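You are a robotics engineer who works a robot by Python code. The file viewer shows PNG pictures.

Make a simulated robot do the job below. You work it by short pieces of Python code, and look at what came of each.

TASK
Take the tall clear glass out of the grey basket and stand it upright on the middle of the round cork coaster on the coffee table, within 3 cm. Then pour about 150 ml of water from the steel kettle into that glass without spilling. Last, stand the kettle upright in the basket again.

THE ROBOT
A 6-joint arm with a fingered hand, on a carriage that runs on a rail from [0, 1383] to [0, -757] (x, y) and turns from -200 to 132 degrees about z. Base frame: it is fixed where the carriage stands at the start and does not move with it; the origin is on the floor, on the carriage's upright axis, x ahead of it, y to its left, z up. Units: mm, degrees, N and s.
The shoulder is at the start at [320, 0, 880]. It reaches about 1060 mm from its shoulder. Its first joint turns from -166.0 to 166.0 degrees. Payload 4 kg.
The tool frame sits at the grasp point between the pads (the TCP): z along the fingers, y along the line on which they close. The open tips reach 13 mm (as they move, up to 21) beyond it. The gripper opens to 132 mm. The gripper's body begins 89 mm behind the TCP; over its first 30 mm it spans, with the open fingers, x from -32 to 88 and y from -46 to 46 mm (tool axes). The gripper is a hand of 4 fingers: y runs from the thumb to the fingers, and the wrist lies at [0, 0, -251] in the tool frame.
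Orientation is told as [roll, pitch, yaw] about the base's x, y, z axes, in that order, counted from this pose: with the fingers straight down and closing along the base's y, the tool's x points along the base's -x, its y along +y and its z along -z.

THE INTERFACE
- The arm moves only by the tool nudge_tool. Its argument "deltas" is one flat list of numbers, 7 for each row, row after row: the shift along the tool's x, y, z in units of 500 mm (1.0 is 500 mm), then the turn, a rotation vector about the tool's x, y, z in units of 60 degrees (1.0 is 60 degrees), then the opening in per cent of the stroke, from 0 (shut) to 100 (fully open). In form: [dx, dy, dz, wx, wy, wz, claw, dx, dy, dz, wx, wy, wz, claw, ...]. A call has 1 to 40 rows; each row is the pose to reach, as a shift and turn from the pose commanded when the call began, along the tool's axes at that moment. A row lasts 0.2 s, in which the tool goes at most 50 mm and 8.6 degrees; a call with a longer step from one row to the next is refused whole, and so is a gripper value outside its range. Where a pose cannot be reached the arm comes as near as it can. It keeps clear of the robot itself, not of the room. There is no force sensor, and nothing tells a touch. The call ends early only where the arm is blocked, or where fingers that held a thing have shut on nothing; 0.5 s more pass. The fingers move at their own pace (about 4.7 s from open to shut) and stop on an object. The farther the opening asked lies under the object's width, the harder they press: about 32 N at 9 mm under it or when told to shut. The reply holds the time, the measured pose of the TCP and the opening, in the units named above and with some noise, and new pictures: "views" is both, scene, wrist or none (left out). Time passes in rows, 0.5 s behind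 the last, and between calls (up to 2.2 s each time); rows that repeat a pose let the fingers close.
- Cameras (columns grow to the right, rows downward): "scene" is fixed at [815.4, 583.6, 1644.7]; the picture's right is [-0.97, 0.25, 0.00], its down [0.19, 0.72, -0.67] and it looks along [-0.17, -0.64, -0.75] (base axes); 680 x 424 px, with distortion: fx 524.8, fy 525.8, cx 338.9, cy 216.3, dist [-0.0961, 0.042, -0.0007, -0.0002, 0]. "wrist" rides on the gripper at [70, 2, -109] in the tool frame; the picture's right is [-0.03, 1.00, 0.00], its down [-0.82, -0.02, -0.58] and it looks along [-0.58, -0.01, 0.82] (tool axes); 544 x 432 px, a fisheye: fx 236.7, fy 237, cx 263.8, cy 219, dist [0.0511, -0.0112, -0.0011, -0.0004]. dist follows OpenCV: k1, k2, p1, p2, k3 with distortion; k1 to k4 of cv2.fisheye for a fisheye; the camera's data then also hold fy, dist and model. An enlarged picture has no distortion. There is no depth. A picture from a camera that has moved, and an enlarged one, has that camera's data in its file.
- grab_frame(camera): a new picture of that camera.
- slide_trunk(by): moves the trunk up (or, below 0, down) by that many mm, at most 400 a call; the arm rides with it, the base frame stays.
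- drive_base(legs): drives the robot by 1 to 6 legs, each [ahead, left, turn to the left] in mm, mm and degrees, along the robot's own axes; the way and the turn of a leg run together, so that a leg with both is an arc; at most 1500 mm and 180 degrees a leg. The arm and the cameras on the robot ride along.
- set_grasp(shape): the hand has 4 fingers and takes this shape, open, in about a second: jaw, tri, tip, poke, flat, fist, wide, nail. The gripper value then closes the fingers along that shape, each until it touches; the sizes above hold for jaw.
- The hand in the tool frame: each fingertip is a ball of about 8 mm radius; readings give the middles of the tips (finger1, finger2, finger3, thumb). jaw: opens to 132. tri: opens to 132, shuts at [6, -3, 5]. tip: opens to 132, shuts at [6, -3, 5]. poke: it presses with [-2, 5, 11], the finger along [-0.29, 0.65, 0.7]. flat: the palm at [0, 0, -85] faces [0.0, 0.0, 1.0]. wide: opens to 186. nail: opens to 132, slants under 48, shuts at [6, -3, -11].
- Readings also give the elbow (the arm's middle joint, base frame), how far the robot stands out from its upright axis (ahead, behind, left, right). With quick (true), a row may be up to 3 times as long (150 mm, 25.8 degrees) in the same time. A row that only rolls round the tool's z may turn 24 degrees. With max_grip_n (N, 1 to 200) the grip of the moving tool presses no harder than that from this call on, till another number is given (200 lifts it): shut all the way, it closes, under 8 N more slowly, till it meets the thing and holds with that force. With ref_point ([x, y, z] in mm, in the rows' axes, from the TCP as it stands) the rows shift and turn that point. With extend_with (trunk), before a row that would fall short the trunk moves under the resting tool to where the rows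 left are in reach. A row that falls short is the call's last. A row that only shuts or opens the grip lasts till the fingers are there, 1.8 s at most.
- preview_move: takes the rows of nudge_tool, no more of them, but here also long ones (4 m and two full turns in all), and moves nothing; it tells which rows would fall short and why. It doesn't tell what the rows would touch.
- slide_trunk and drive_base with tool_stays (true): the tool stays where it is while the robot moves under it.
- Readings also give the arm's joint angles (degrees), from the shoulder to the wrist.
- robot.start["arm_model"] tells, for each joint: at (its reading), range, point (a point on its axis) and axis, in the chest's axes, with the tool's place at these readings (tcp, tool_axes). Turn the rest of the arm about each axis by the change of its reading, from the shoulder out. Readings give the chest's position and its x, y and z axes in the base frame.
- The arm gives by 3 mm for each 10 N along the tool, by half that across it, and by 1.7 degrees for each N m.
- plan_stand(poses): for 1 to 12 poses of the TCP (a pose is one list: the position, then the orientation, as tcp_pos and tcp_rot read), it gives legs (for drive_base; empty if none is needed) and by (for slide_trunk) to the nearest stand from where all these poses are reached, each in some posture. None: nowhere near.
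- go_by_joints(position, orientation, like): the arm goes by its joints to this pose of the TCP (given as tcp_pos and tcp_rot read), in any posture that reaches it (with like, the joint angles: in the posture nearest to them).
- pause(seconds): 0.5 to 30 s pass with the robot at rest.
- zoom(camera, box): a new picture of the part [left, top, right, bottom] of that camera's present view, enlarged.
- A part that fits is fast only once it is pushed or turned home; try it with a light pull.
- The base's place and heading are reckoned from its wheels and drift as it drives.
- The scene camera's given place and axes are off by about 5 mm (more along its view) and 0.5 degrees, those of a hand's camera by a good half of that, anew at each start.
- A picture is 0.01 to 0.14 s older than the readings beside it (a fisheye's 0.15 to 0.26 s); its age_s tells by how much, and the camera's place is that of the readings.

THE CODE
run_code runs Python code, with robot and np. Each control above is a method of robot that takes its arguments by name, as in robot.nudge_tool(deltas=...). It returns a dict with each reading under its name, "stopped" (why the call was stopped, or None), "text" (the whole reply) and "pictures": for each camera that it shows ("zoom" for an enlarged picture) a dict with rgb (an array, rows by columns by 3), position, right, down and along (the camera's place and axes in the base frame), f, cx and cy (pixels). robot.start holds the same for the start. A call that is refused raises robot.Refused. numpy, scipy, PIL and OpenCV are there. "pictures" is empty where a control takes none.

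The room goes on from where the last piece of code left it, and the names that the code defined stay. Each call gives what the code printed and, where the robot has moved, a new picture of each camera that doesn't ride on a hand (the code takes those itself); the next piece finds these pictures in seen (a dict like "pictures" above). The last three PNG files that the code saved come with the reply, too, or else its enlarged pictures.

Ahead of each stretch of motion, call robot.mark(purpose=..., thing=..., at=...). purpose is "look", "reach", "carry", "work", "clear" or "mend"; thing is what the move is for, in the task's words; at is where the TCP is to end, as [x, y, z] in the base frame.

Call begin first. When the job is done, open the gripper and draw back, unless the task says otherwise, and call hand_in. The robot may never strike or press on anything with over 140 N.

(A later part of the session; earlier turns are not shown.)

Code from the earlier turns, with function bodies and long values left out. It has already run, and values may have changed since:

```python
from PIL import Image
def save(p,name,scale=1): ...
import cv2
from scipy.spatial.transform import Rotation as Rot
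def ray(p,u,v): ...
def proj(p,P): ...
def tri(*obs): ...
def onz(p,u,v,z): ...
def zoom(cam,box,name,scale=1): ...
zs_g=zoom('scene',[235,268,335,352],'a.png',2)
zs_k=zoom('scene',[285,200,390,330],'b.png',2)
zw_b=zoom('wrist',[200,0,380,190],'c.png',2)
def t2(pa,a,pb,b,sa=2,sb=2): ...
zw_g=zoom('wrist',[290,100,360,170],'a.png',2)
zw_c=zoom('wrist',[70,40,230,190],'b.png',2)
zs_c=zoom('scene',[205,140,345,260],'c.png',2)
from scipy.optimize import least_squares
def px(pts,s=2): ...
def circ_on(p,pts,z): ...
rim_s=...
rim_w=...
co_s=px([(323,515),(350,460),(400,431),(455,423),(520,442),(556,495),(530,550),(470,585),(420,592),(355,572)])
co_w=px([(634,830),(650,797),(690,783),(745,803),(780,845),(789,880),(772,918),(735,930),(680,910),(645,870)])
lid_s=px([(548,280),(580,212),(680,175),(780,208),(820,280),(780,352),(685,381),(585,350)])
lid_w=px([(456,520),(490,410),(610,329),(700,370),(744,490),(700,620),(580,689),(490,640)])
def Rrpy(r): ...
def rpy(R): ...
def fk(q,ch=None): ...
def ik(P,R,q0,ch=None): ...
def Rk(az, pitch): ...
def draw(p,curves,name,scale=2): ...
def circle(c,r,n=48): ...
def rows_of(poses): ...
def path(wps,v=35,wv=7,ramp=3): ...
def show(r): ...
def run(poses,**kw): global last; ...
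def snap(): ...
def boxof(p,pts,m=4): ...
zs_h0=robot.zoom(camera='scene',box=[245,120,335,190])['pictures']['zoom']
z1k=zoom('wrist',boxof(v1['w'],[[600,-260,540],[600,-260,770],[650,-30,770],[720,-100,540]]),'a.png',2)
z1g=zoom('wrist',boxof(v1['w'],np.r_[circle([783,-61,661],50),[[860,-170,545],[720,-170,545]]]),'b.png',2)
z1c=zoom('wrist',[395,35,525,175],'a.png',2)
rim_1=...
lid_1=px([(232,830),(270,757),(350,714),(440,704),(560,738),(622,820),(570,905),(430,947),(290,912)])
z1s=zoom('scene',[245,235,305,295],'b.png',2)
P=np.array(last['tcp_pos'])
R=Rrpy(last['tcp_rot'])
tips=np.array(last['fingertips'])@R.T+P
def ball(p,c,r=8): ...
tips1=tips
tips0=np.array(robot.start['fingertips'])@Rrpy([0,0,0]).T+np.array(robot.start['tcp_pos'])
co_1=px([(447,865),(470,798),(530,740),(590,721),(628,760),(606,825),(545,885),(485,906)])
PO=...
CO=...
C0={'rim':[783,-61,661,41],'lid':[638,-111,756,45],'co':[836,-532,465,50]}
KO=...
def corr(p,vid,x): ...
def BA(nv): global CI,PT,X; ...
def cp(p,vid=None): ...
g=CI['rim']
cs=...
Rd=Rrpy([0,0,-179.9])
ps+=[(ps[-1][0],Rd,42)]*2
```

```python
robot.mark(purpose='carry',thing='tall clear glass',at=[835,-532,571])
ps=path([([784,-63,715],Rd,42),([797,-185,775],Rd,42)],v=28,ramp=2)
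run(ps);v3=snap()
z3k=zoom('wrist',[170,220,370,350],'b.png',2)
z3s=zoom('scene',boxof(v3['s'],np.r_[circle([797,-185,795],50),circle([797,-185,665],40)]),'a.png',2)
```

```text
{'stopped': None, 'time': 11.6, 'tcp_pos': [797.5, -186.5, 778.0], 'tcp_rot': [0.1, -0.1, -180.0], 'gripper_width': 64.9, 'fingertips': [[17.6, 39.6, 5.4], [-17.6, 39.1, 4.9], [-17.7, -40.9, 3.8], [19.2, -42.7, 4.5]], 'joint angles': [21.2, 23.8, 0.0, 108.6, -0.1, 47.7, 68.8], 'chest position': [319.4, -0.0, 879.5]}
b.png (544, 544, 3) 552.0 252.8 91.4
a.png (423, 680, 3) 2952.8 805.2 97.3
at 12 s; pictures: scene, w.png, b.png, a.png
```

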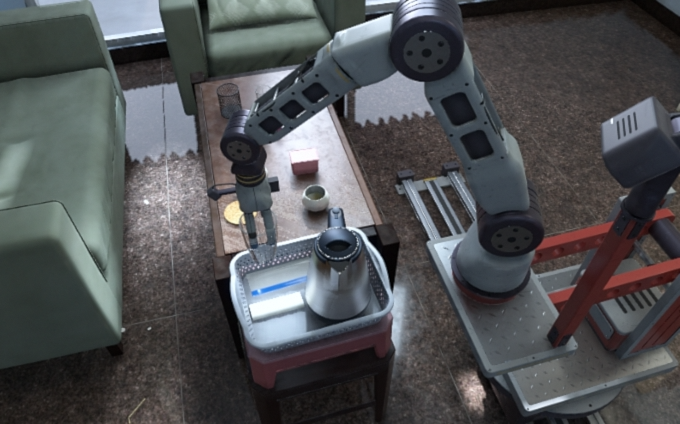

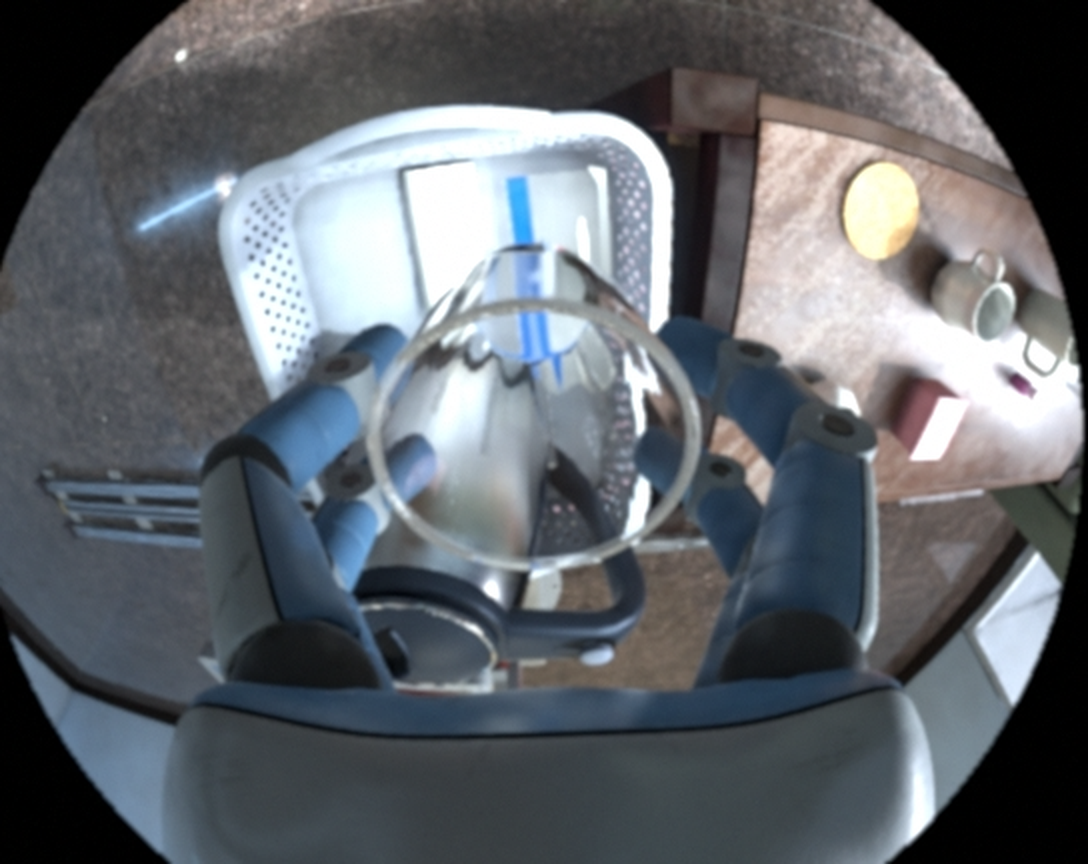

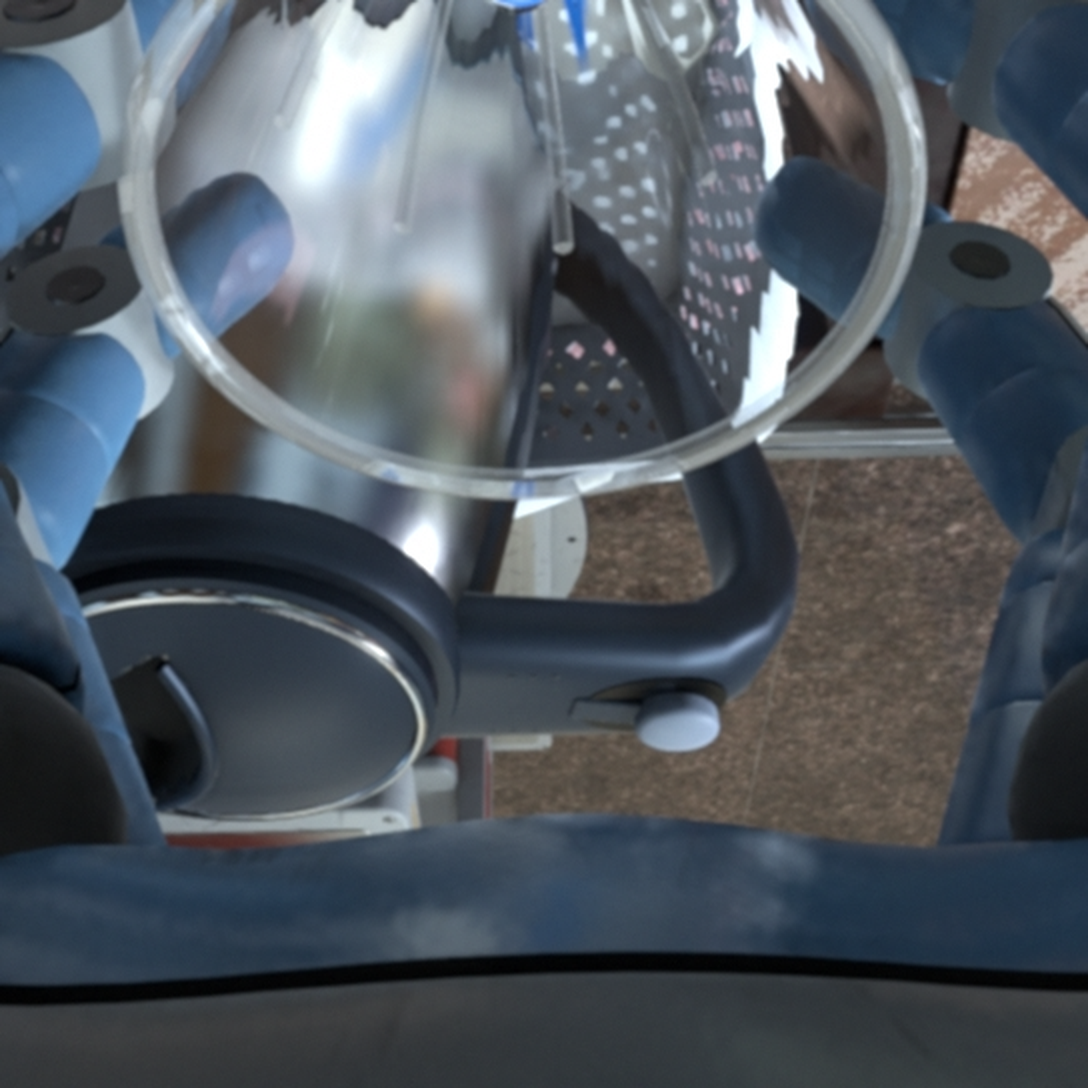

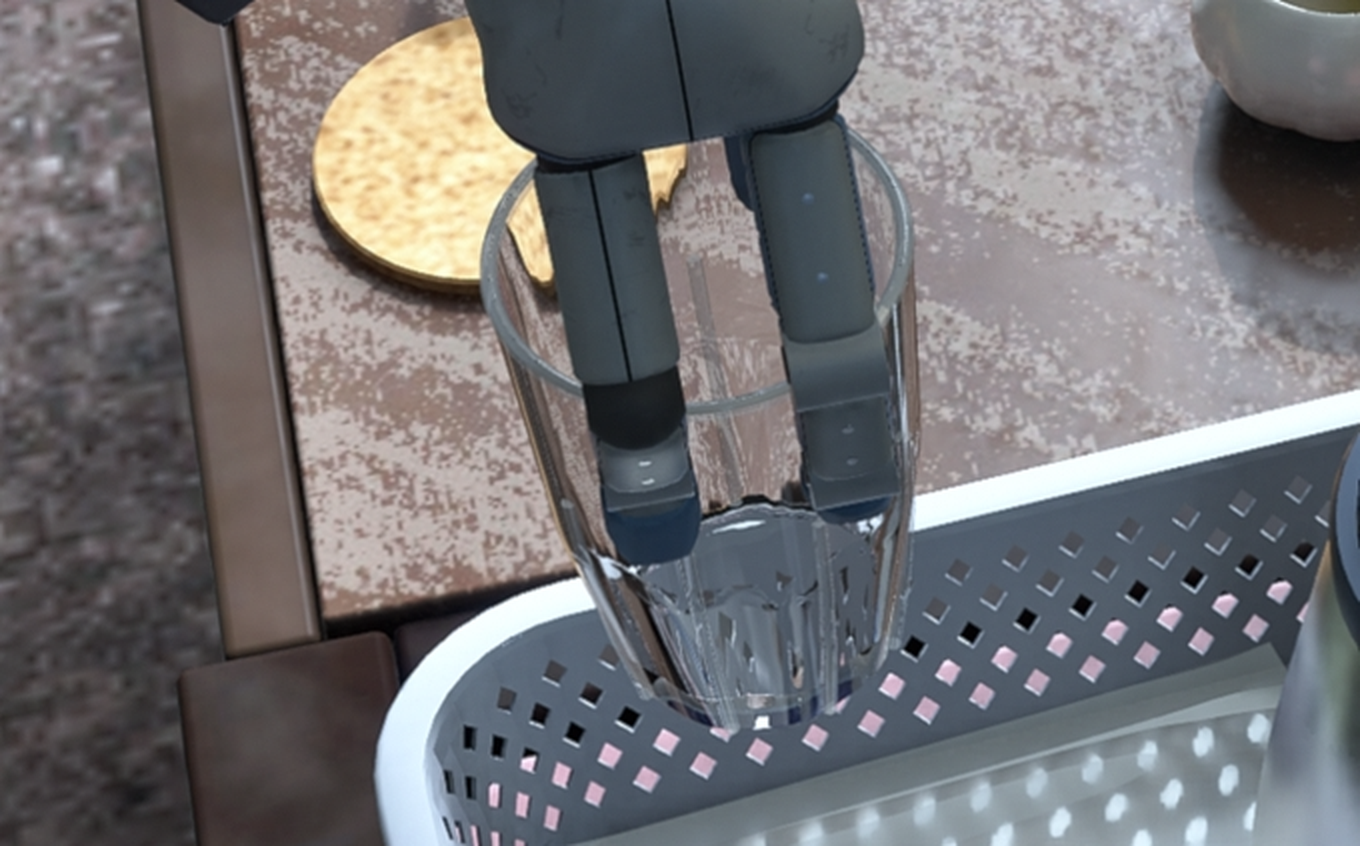

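```python
z3c=zoom('wrist',[365,40,515,180],'c.png',2)
Rc_=Rrpy([0,0,-120])
ps=path([([815,-350,755],Rrpy([0,0,-155]),42),([833,-510,665],Rrpy([0,0,-125]),42),([835,-532,600],Rc_,42)],v=36,ramp=3)
run(ps);v4=snap()
z4s=zoom('scene',boxof(v4['s'],np.r_[circle([835,-532,620],50),circle([835,-532,465],55)]),'a.png',2)
z4w=zoom('wrist',boxof(v4['w'],np.r_[circle([835,-532,465],75)]),'b.png',2)
save(z3c,'c.png',2)
```

```text
c.png (544, 544, 3) 276.2 -48.5 592.2
{'stopped': None, 'time': 15.1, 'tcp_pos': [836.3, -531.9, 600.1], 'tcp_rot': [-0.1, -0.1, -120.1], 'gripper_width': 64.8, 'fingertips': [[17.6, 39.6, 5.4], [-17.6, 39.1, 4.9], [-17.7, -40.9, 3.8], [19.2, -42.7, 4.5]], 'joint angles': [45.8, 65.5, 0.0, 56.9, -0.1, 57.6, -15.7], 'chest position': [319.3, -0.0, 879.6]}
a.png (423, 680, 3) 3116.8 957.1 347.6
b.png (544, 544, 3) 720.3 275.0 581.1
at 15 s; pictures: scene, a.png, b.png, c.png
```

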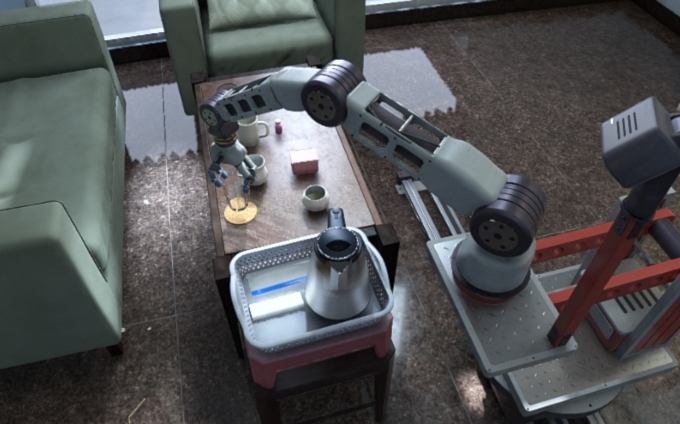

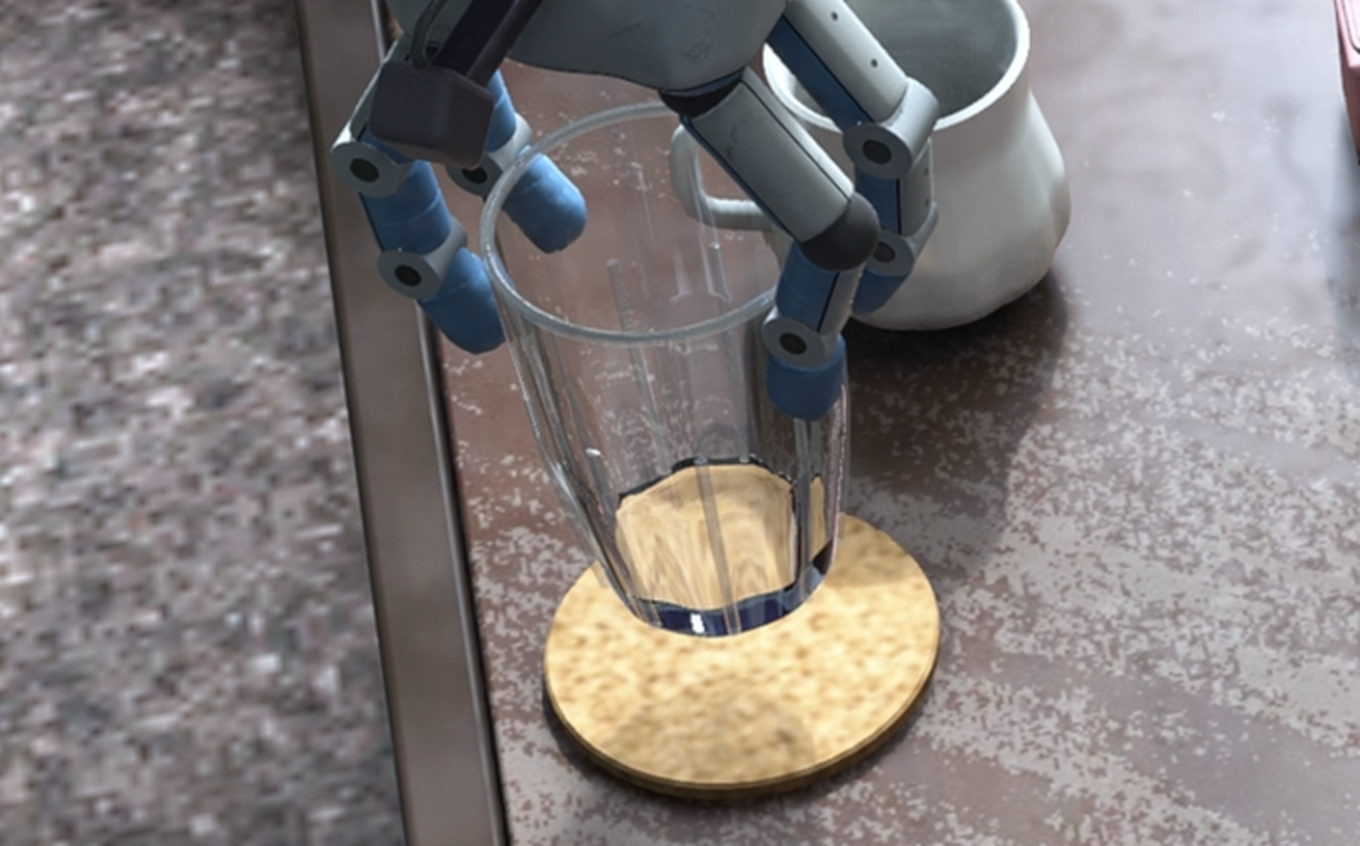

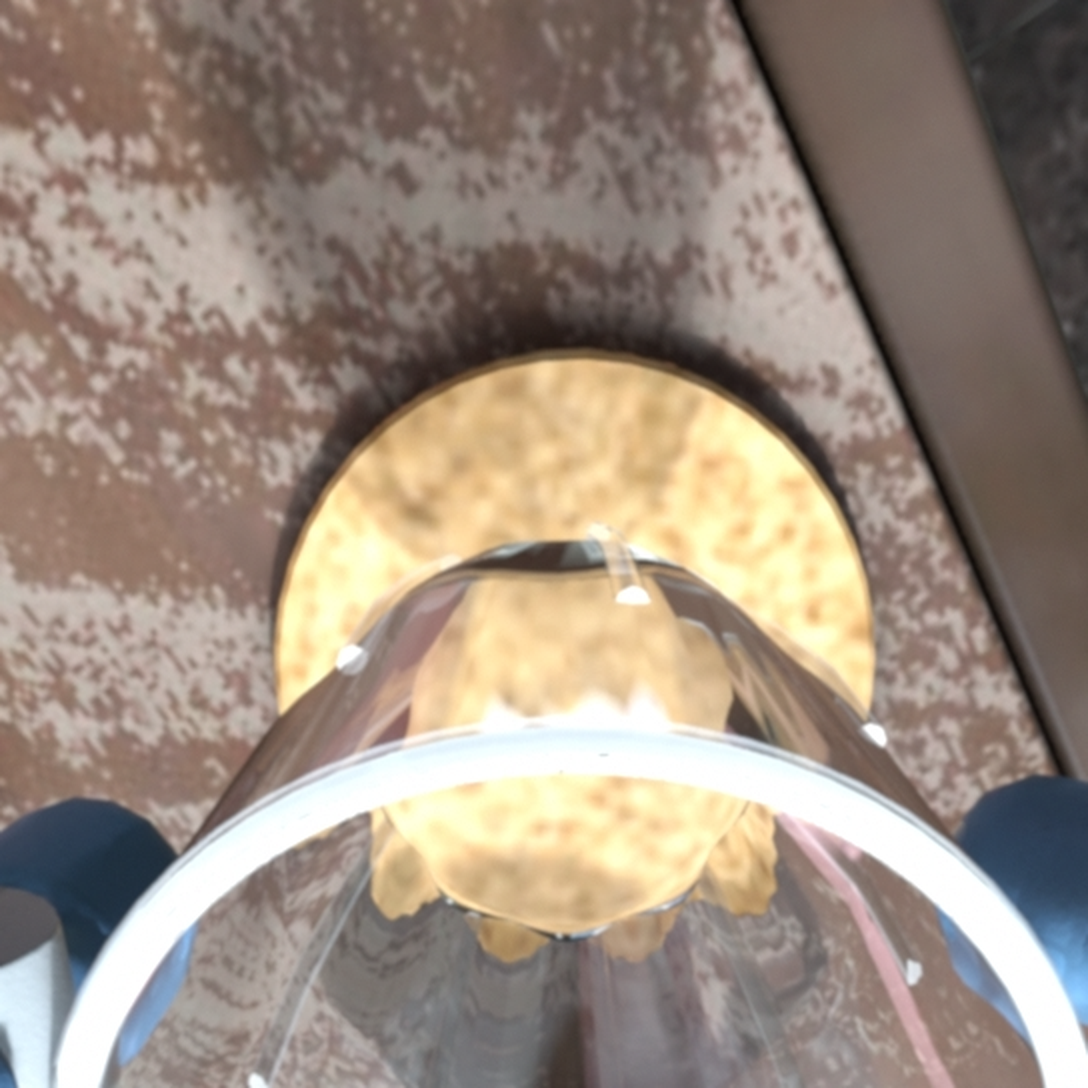

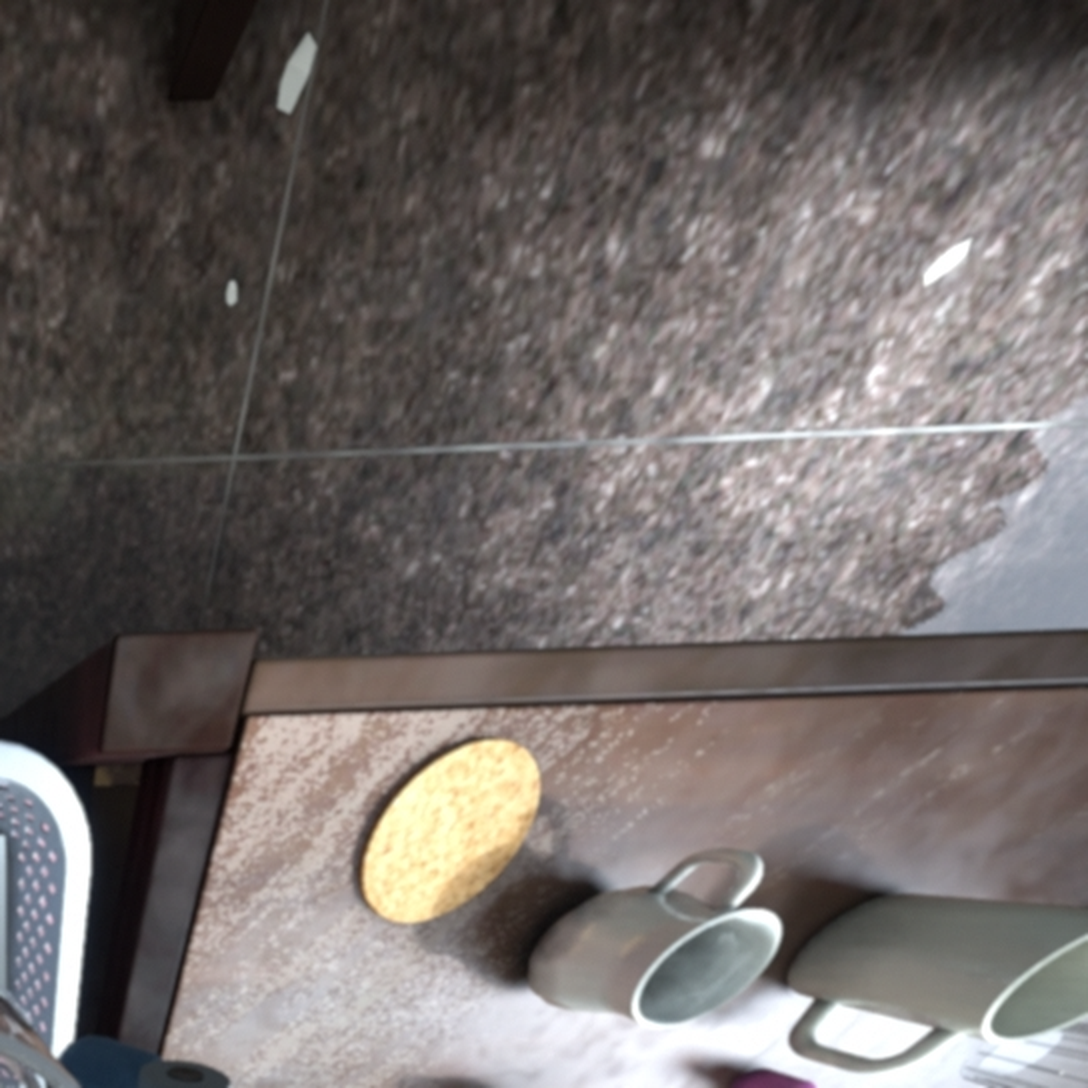

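```python
co_4=px([(276,660),(290,580),(335,490),(410,412),(490,370),(575,357),(665,372),(745,413),(822,490),(862,575),(874,660)])
co_3=px([(363,875),(385,810),(440,757),(503,739),(540,785),(520,843),(462,902),(408,923)])
co_4s=px([(545,660),(560,610),(590,570),(860,521),(910,558),(939,615),(915,690),(830,758),(715,784),(620,764),(565,718)])
CO['co']=[(z4s,'s',co_4s),(zw_c,0,co_w),(z1c,1,co_1),(z3c,2,co_3),(z4w,3,co_4)]
PO['knob'].append((z3k,2,(678,724)))
PO['mug'].append((z3c,2,(708,968)))
PO['tc']=[(zs_c,'s',(329,802)),(zw_c,0,(940,938)),(z1c,1,(347,697)),(z3c,2,(246,716))]
BA(4)
P=np.array(last['tcp_pos'])
rim_4s=px([(480,245),(500,185),(560,128),(650,101),(520,313),(620,344),(700,338),(760,312)])
for z in (615,620,625):print(z,circ_on(cp(z4s,'s'),rim_4s,z))
z4r=zoom('wrist',[170,130,365,300],'c.png',2)
prof=[(0,41.2),(30,39.5),(60,37.5),(80,35),(100,31.5),(120,26.5)]
cs=[(circle(P+[0,0,20-h],r,60),(255,0,0) if i%2 else (0,255,0)) for i,(h,r) in enumerate(prof)]
draw(cp(z4s,'s'),cs,'a.png');draw(cp(z4w,3),cs,'b.png');draw(cp(z4r,3),cs,'c.png')
```

```text
rms 0.74 [ 5.04  1.64  2.82 -0.11  0.08 -0.03 -2.52  0.94 -4.03  0.16  0.03  0.23
 -0.06 -0.44 -0.06 -0.06  0.02  0.01  0.29 -1.11  0.89 -0.23 -0.04  0.15
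 -0.58  0.9  -0.51  0.15  0.08 -0.19  0.23  0.25 -0.07  0.03 -0.03  0.  ]
spout [654.9 -36.8 750.7] [0.8 0.7 1.3]
knob [ 616.2 -216.   749.8] [0.7 0.7 1.3]
blue [ 843.5 -168.   543.5] [0.7 0.8 2.1]
w1 [ 856.1 -146.   544.3] [0.7 0.7 2.1]
w2 [854.1 -98.3 547.5] [0.7 0.7 2. ]
w3 [ 726.7 -152.1  544.3] [0.7 0.7 2. ]
tc [ 901.  -393.6  453.7] [0.8 1.3 2.6]
mug [ 767.5 -672.3  536.7] [0.9 2.3 2.3]
rim [783.3 -63.  663.   41.4] [0.5 0.5 1.3 0.2]
lid [ 638.2 -112.9  758.7   44.7] [0.5 0.5 1.1 0.2]
co [ 835.4 -536.7  465.6   50. ] [0.7 0.9 1.7 0.2]
615 (array([ 834.7, -535.6]), np.float64(42.4), np.float64(0.37))
620 (array([ 834.7, -530.1]), np.float64(42.2), np.float64(0.38))
625 (array([ 834.6, -524.7]), np.float64(42.0), np.float64(0.36))
c.png (544, 544, 3) 600.7 260.3 284.0
at 15 s; pictures: a.png, b.png, c.png
```

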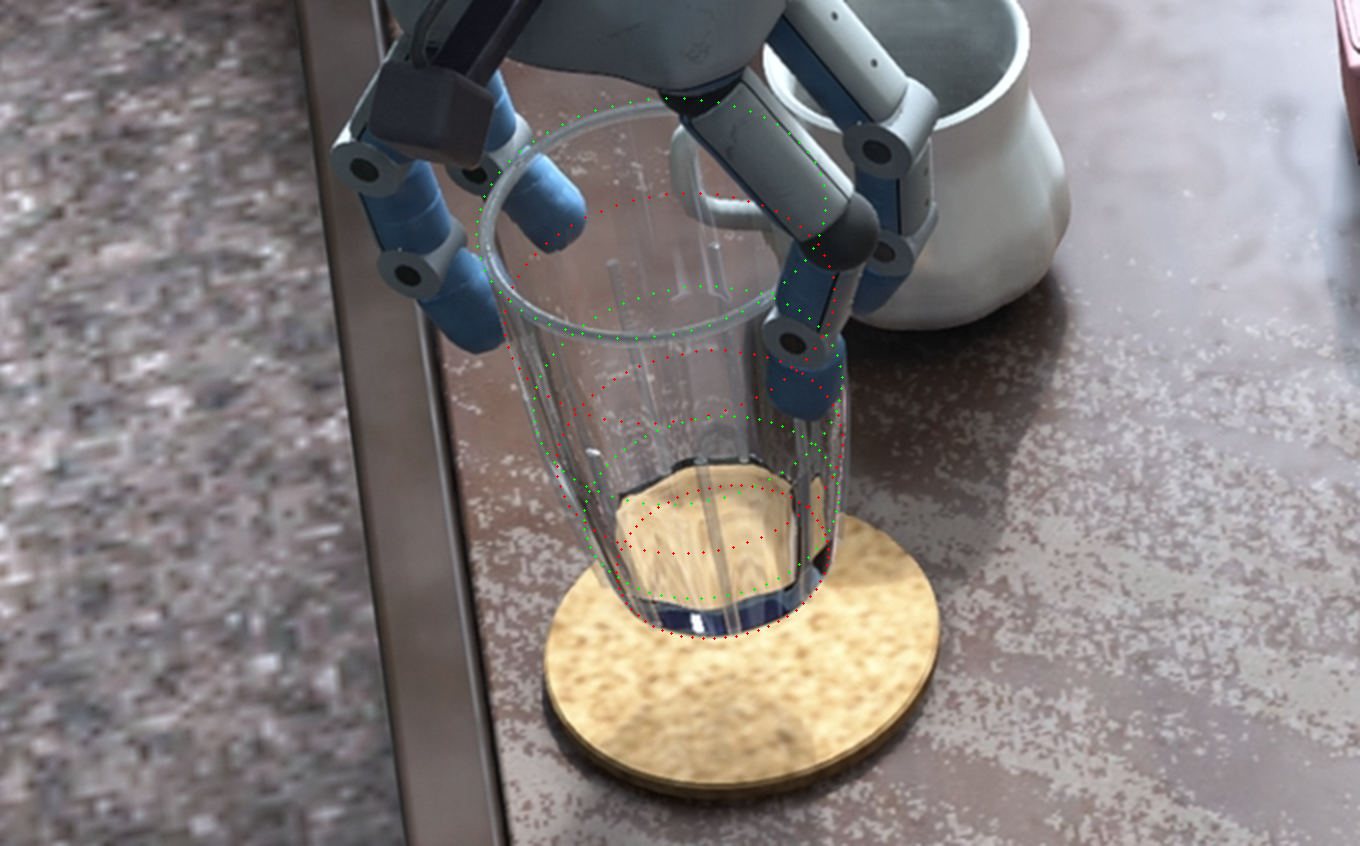

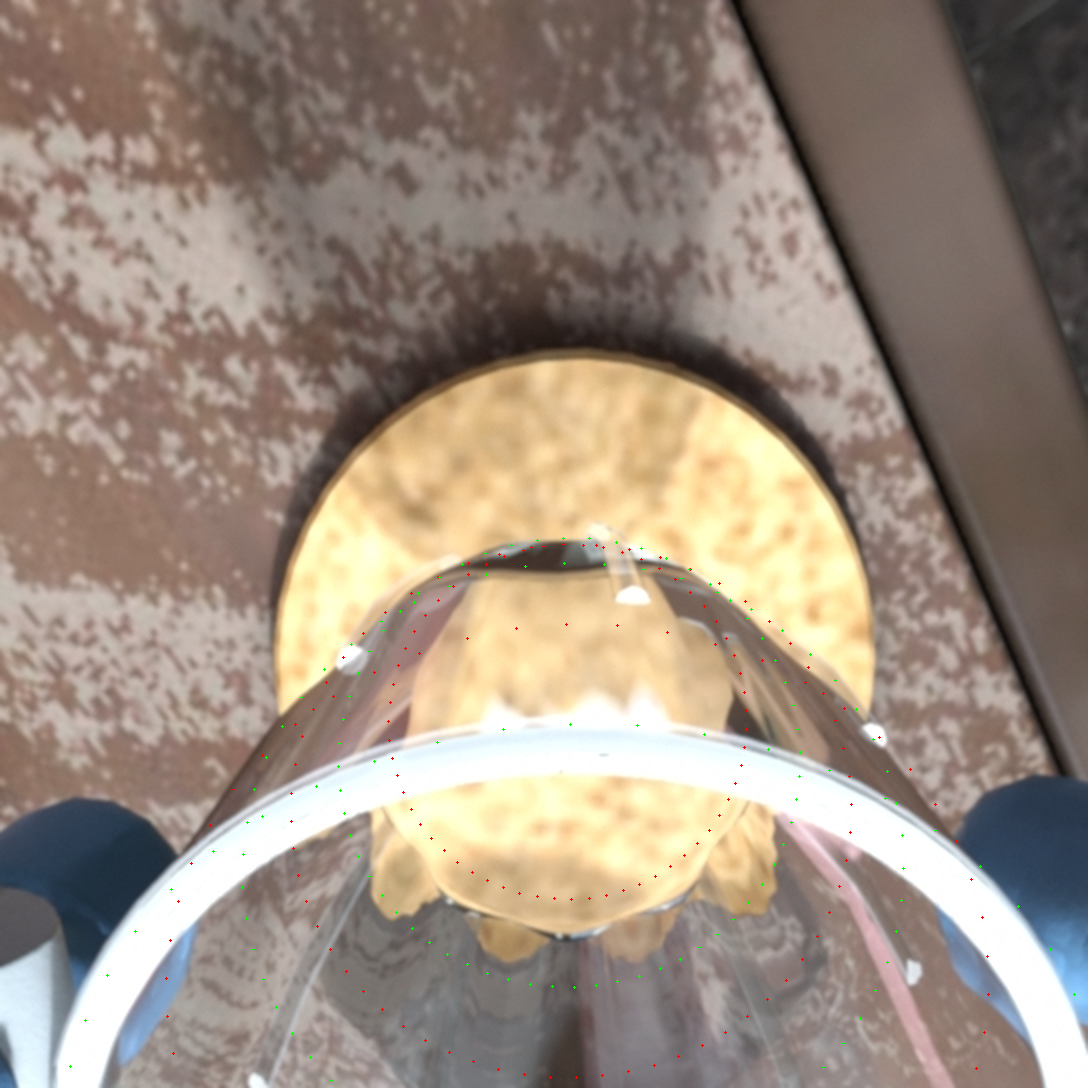

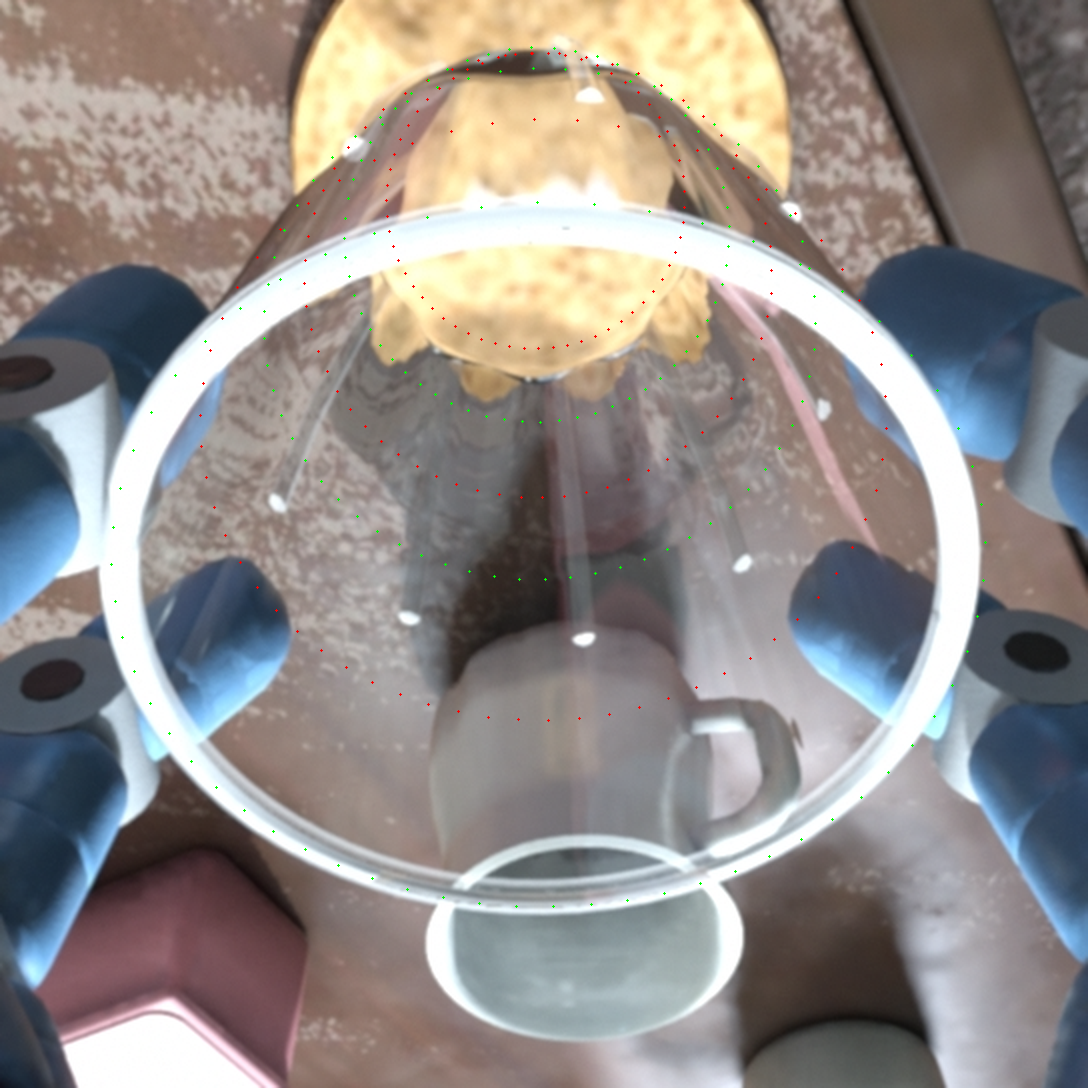

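```python
robot.mark(purpose='carry',thing='tall clear glass',at=[835,-536.5,564.5])
run(path([([834.8,-536.5,577],Rc_,42),([834.8,-536.5,564.5],Rc_,42)],v=9,ramp=2));v5=snap()
z5s=zoom('scene',boxof(v5['s'],np.r_[circle([835,-532,620],50),circle([835,-532,465],55)]),'a.png',2)
z5r=zoom('wrist',[170,130,365,300],'c.png',2)
P=np.array(last['tcp_pos'])
cs=[(circle(P+[0,0,20],41.2,60),(0,255,0)),(circle(CI['co'][:3],26.5,60),(255,0,0))]
draw(cp(z5s,'s'),cs,'a.png');draw(cp(z5r),cs,'c.png')
```

```text
{'stopped': None, 'time': 17.0, 'tcp_pos': [833.9, -536.7, 566.5], 'tcp_rot': [-0.1, -0.1, -120.1], 'gripper_width': 64.6, 'fingertips': [[17.9, 39.8, 5.6], [-17.6, 39.1, 4.9], [-17.7, -40.9, 3.8], [17.7, -40.8, 4.2]], 'joint angles': [46.1, 68.9, 0.0, 55.3, -0.2, 55.9, -15.9], 'chest position': [319.3, -0.0, 879.6]}
a.png (423, 680, 3) 3116.8 957.1 347.6
c.png (544, 544, 3) 600.7 260.3 284.0
at 17 s; pictures: scene, w.png, a.png, c.png
```

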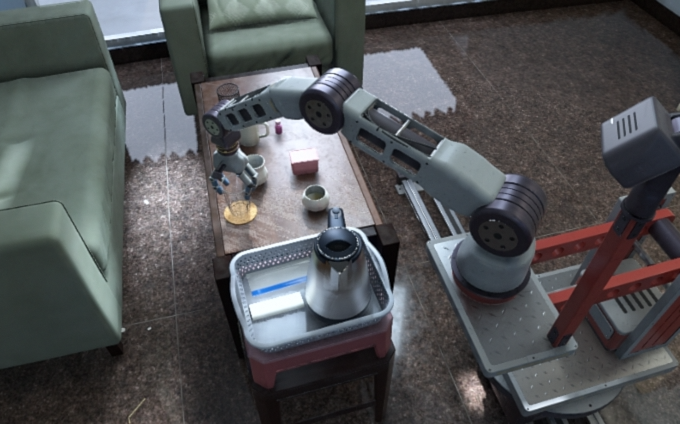

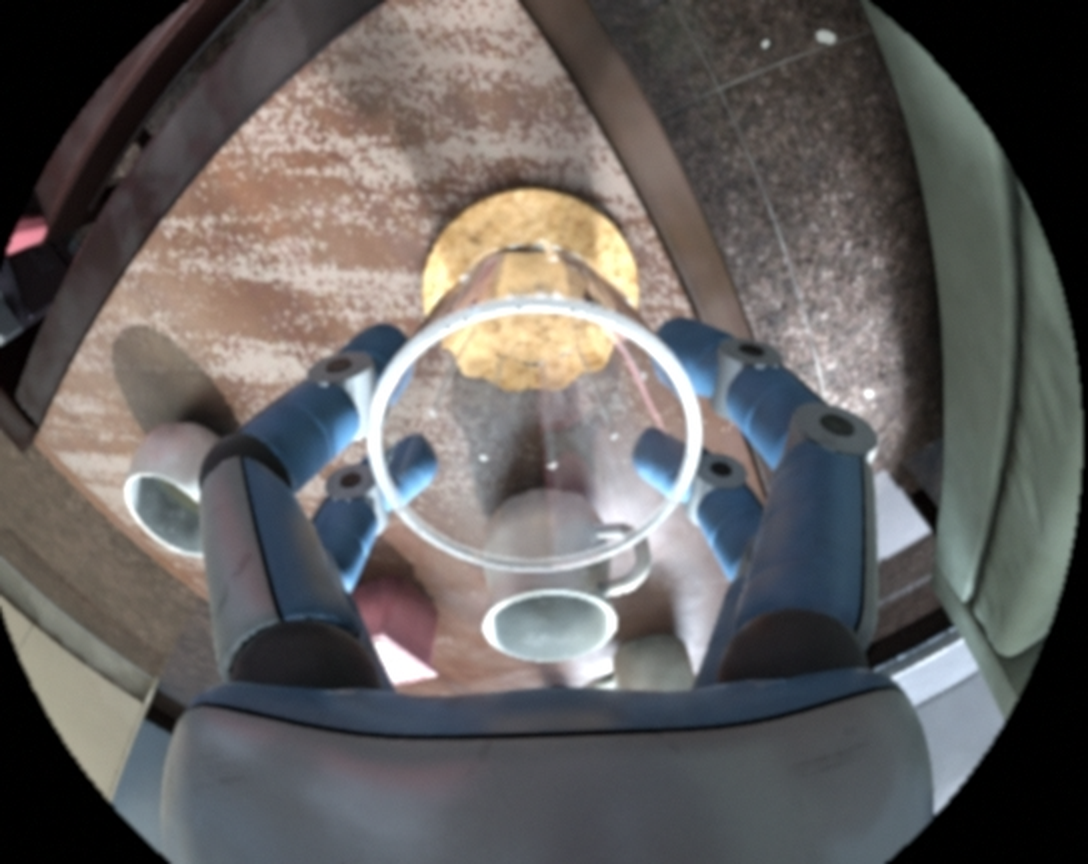

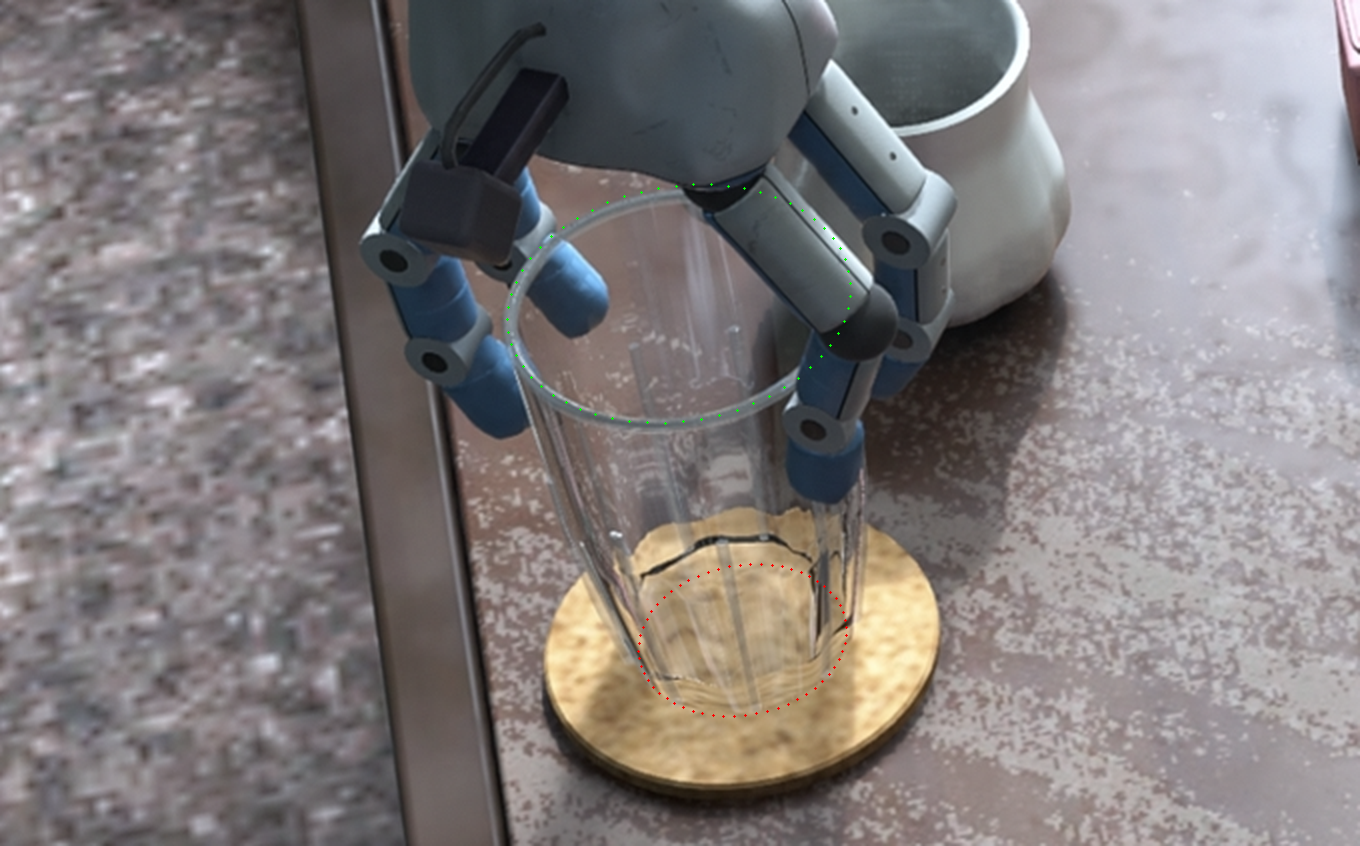

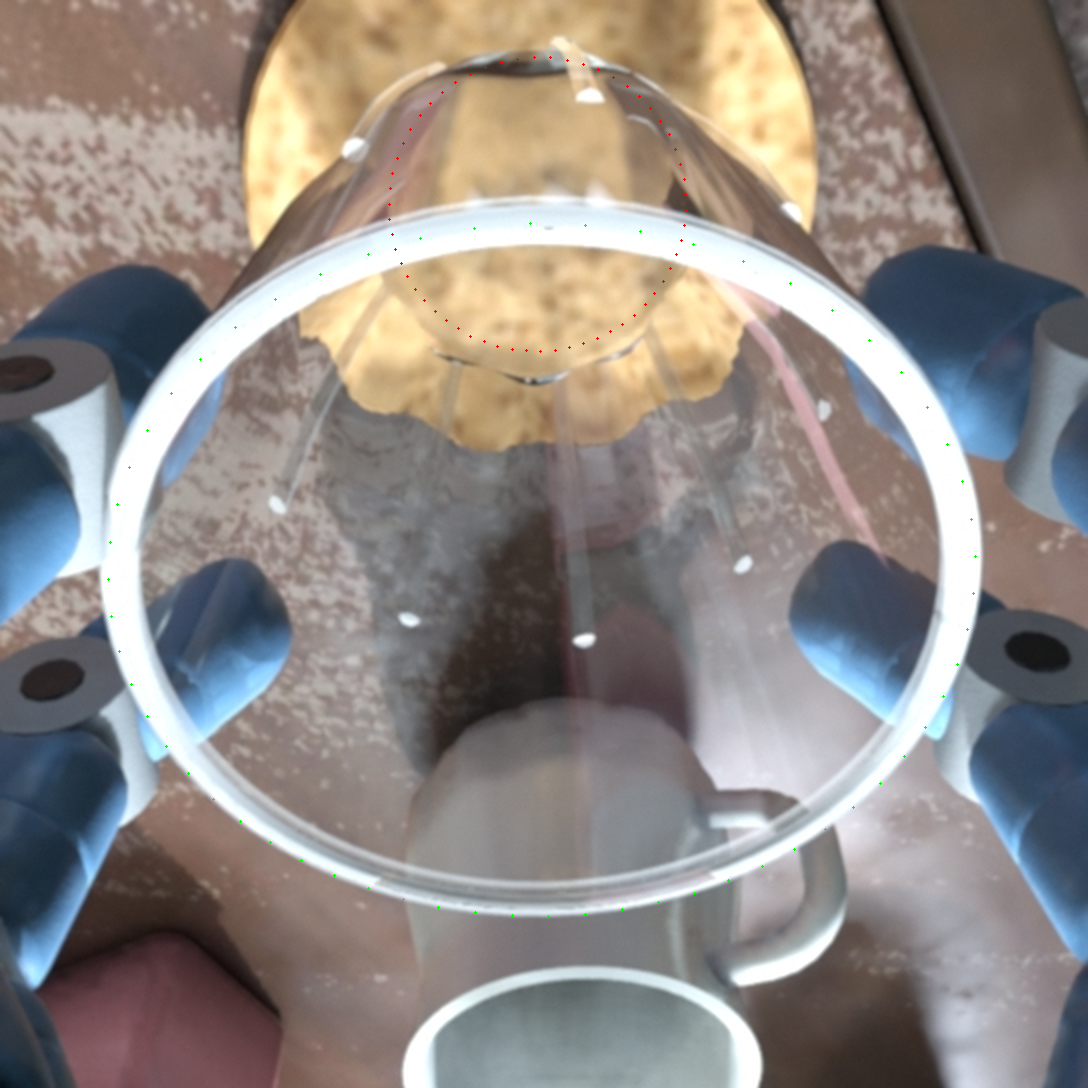

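```python
KC=np.array([638.4,-112.9,0]);az0=77.8
U=np.array([np.cos(np.radians(az0)),np.sin(np.radians(az0)),0]);V=np.array([U[1],-U[0],0]);Z=np.array([0,0,1.])
def rect(p,O,A,B,ar,br,s=4,grid=20):
    a=np.arange(ar[0],ar[1],1/s);b=np.arange(br[1],br[0],-1/s);aa,bb=np.meshgrid(a,b)
    uv=proj(p,O+aa.reshape(-1,1)*A+bb.reshape(-1,1)*B).reshape(*aa.shape,2).astype('float32')
    im=cv2.remap(np.asarray(p['rgb']).astype('uint8'),uv[...,0],uv[...,1],cv2.INTER_CUBIC)
    im=(255*(im/255.)**0.65).astype('uint8');ov=im.copy()
    for x in range(int(np.ceil(ar[0]/grid))*grid,int(ar[1]),grid):
        cv2.line(ov,(int((x-ar[0])*s),0),(int((x-ar[0])*s),im.shape[0]),(255,255,0),1)
    for y in range(int(np.ceil(br[0]/grid))*grid,int(br[1]),grid):
        cv2.line(ov,(0,int((br[1]-y)*s)),(im.shape[1],int((br[1]-y)*s)),(255,255,0),1)
    im=cv2.addWeighted(im,.7,ov,.3,0)
    for x in range(int(np.ceil(ar[0]/grid))*grid,int(ar[1]),grid): cv2.putText(im,str(x),(int((x-ar[0])*s)+2,12),0,.42,(255,0,0),1)
    for y in range(int(np.ceil(br[0]/grid))*grid,int(br[1]),grid): cv2.putText(im,str(y),(0,int((br[1]-y)*s)-2),0,.42,(255,0,0),1)
    return im
Image.fromarray(rect(cp(z1k,1),KC,U,Z,(-160,100),(520,790))).save('a.png')
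Image.fromarray(np.hstack([rect(cp(z1k,1),KC+12*V,U,Z,(-160,-20),(540,790)),rect(cp(z3k,2),KC+12*V,U,Z,(-160,-20),(540,790))])).save('b.png')
Image.fromarray(rect(cp(zw_b,0),KC+742*Z,U,-V,(-160,100),(-90,90))).save('c.png')
```

```text
at 17 s; pictures: a.png, b.png, c.png
```

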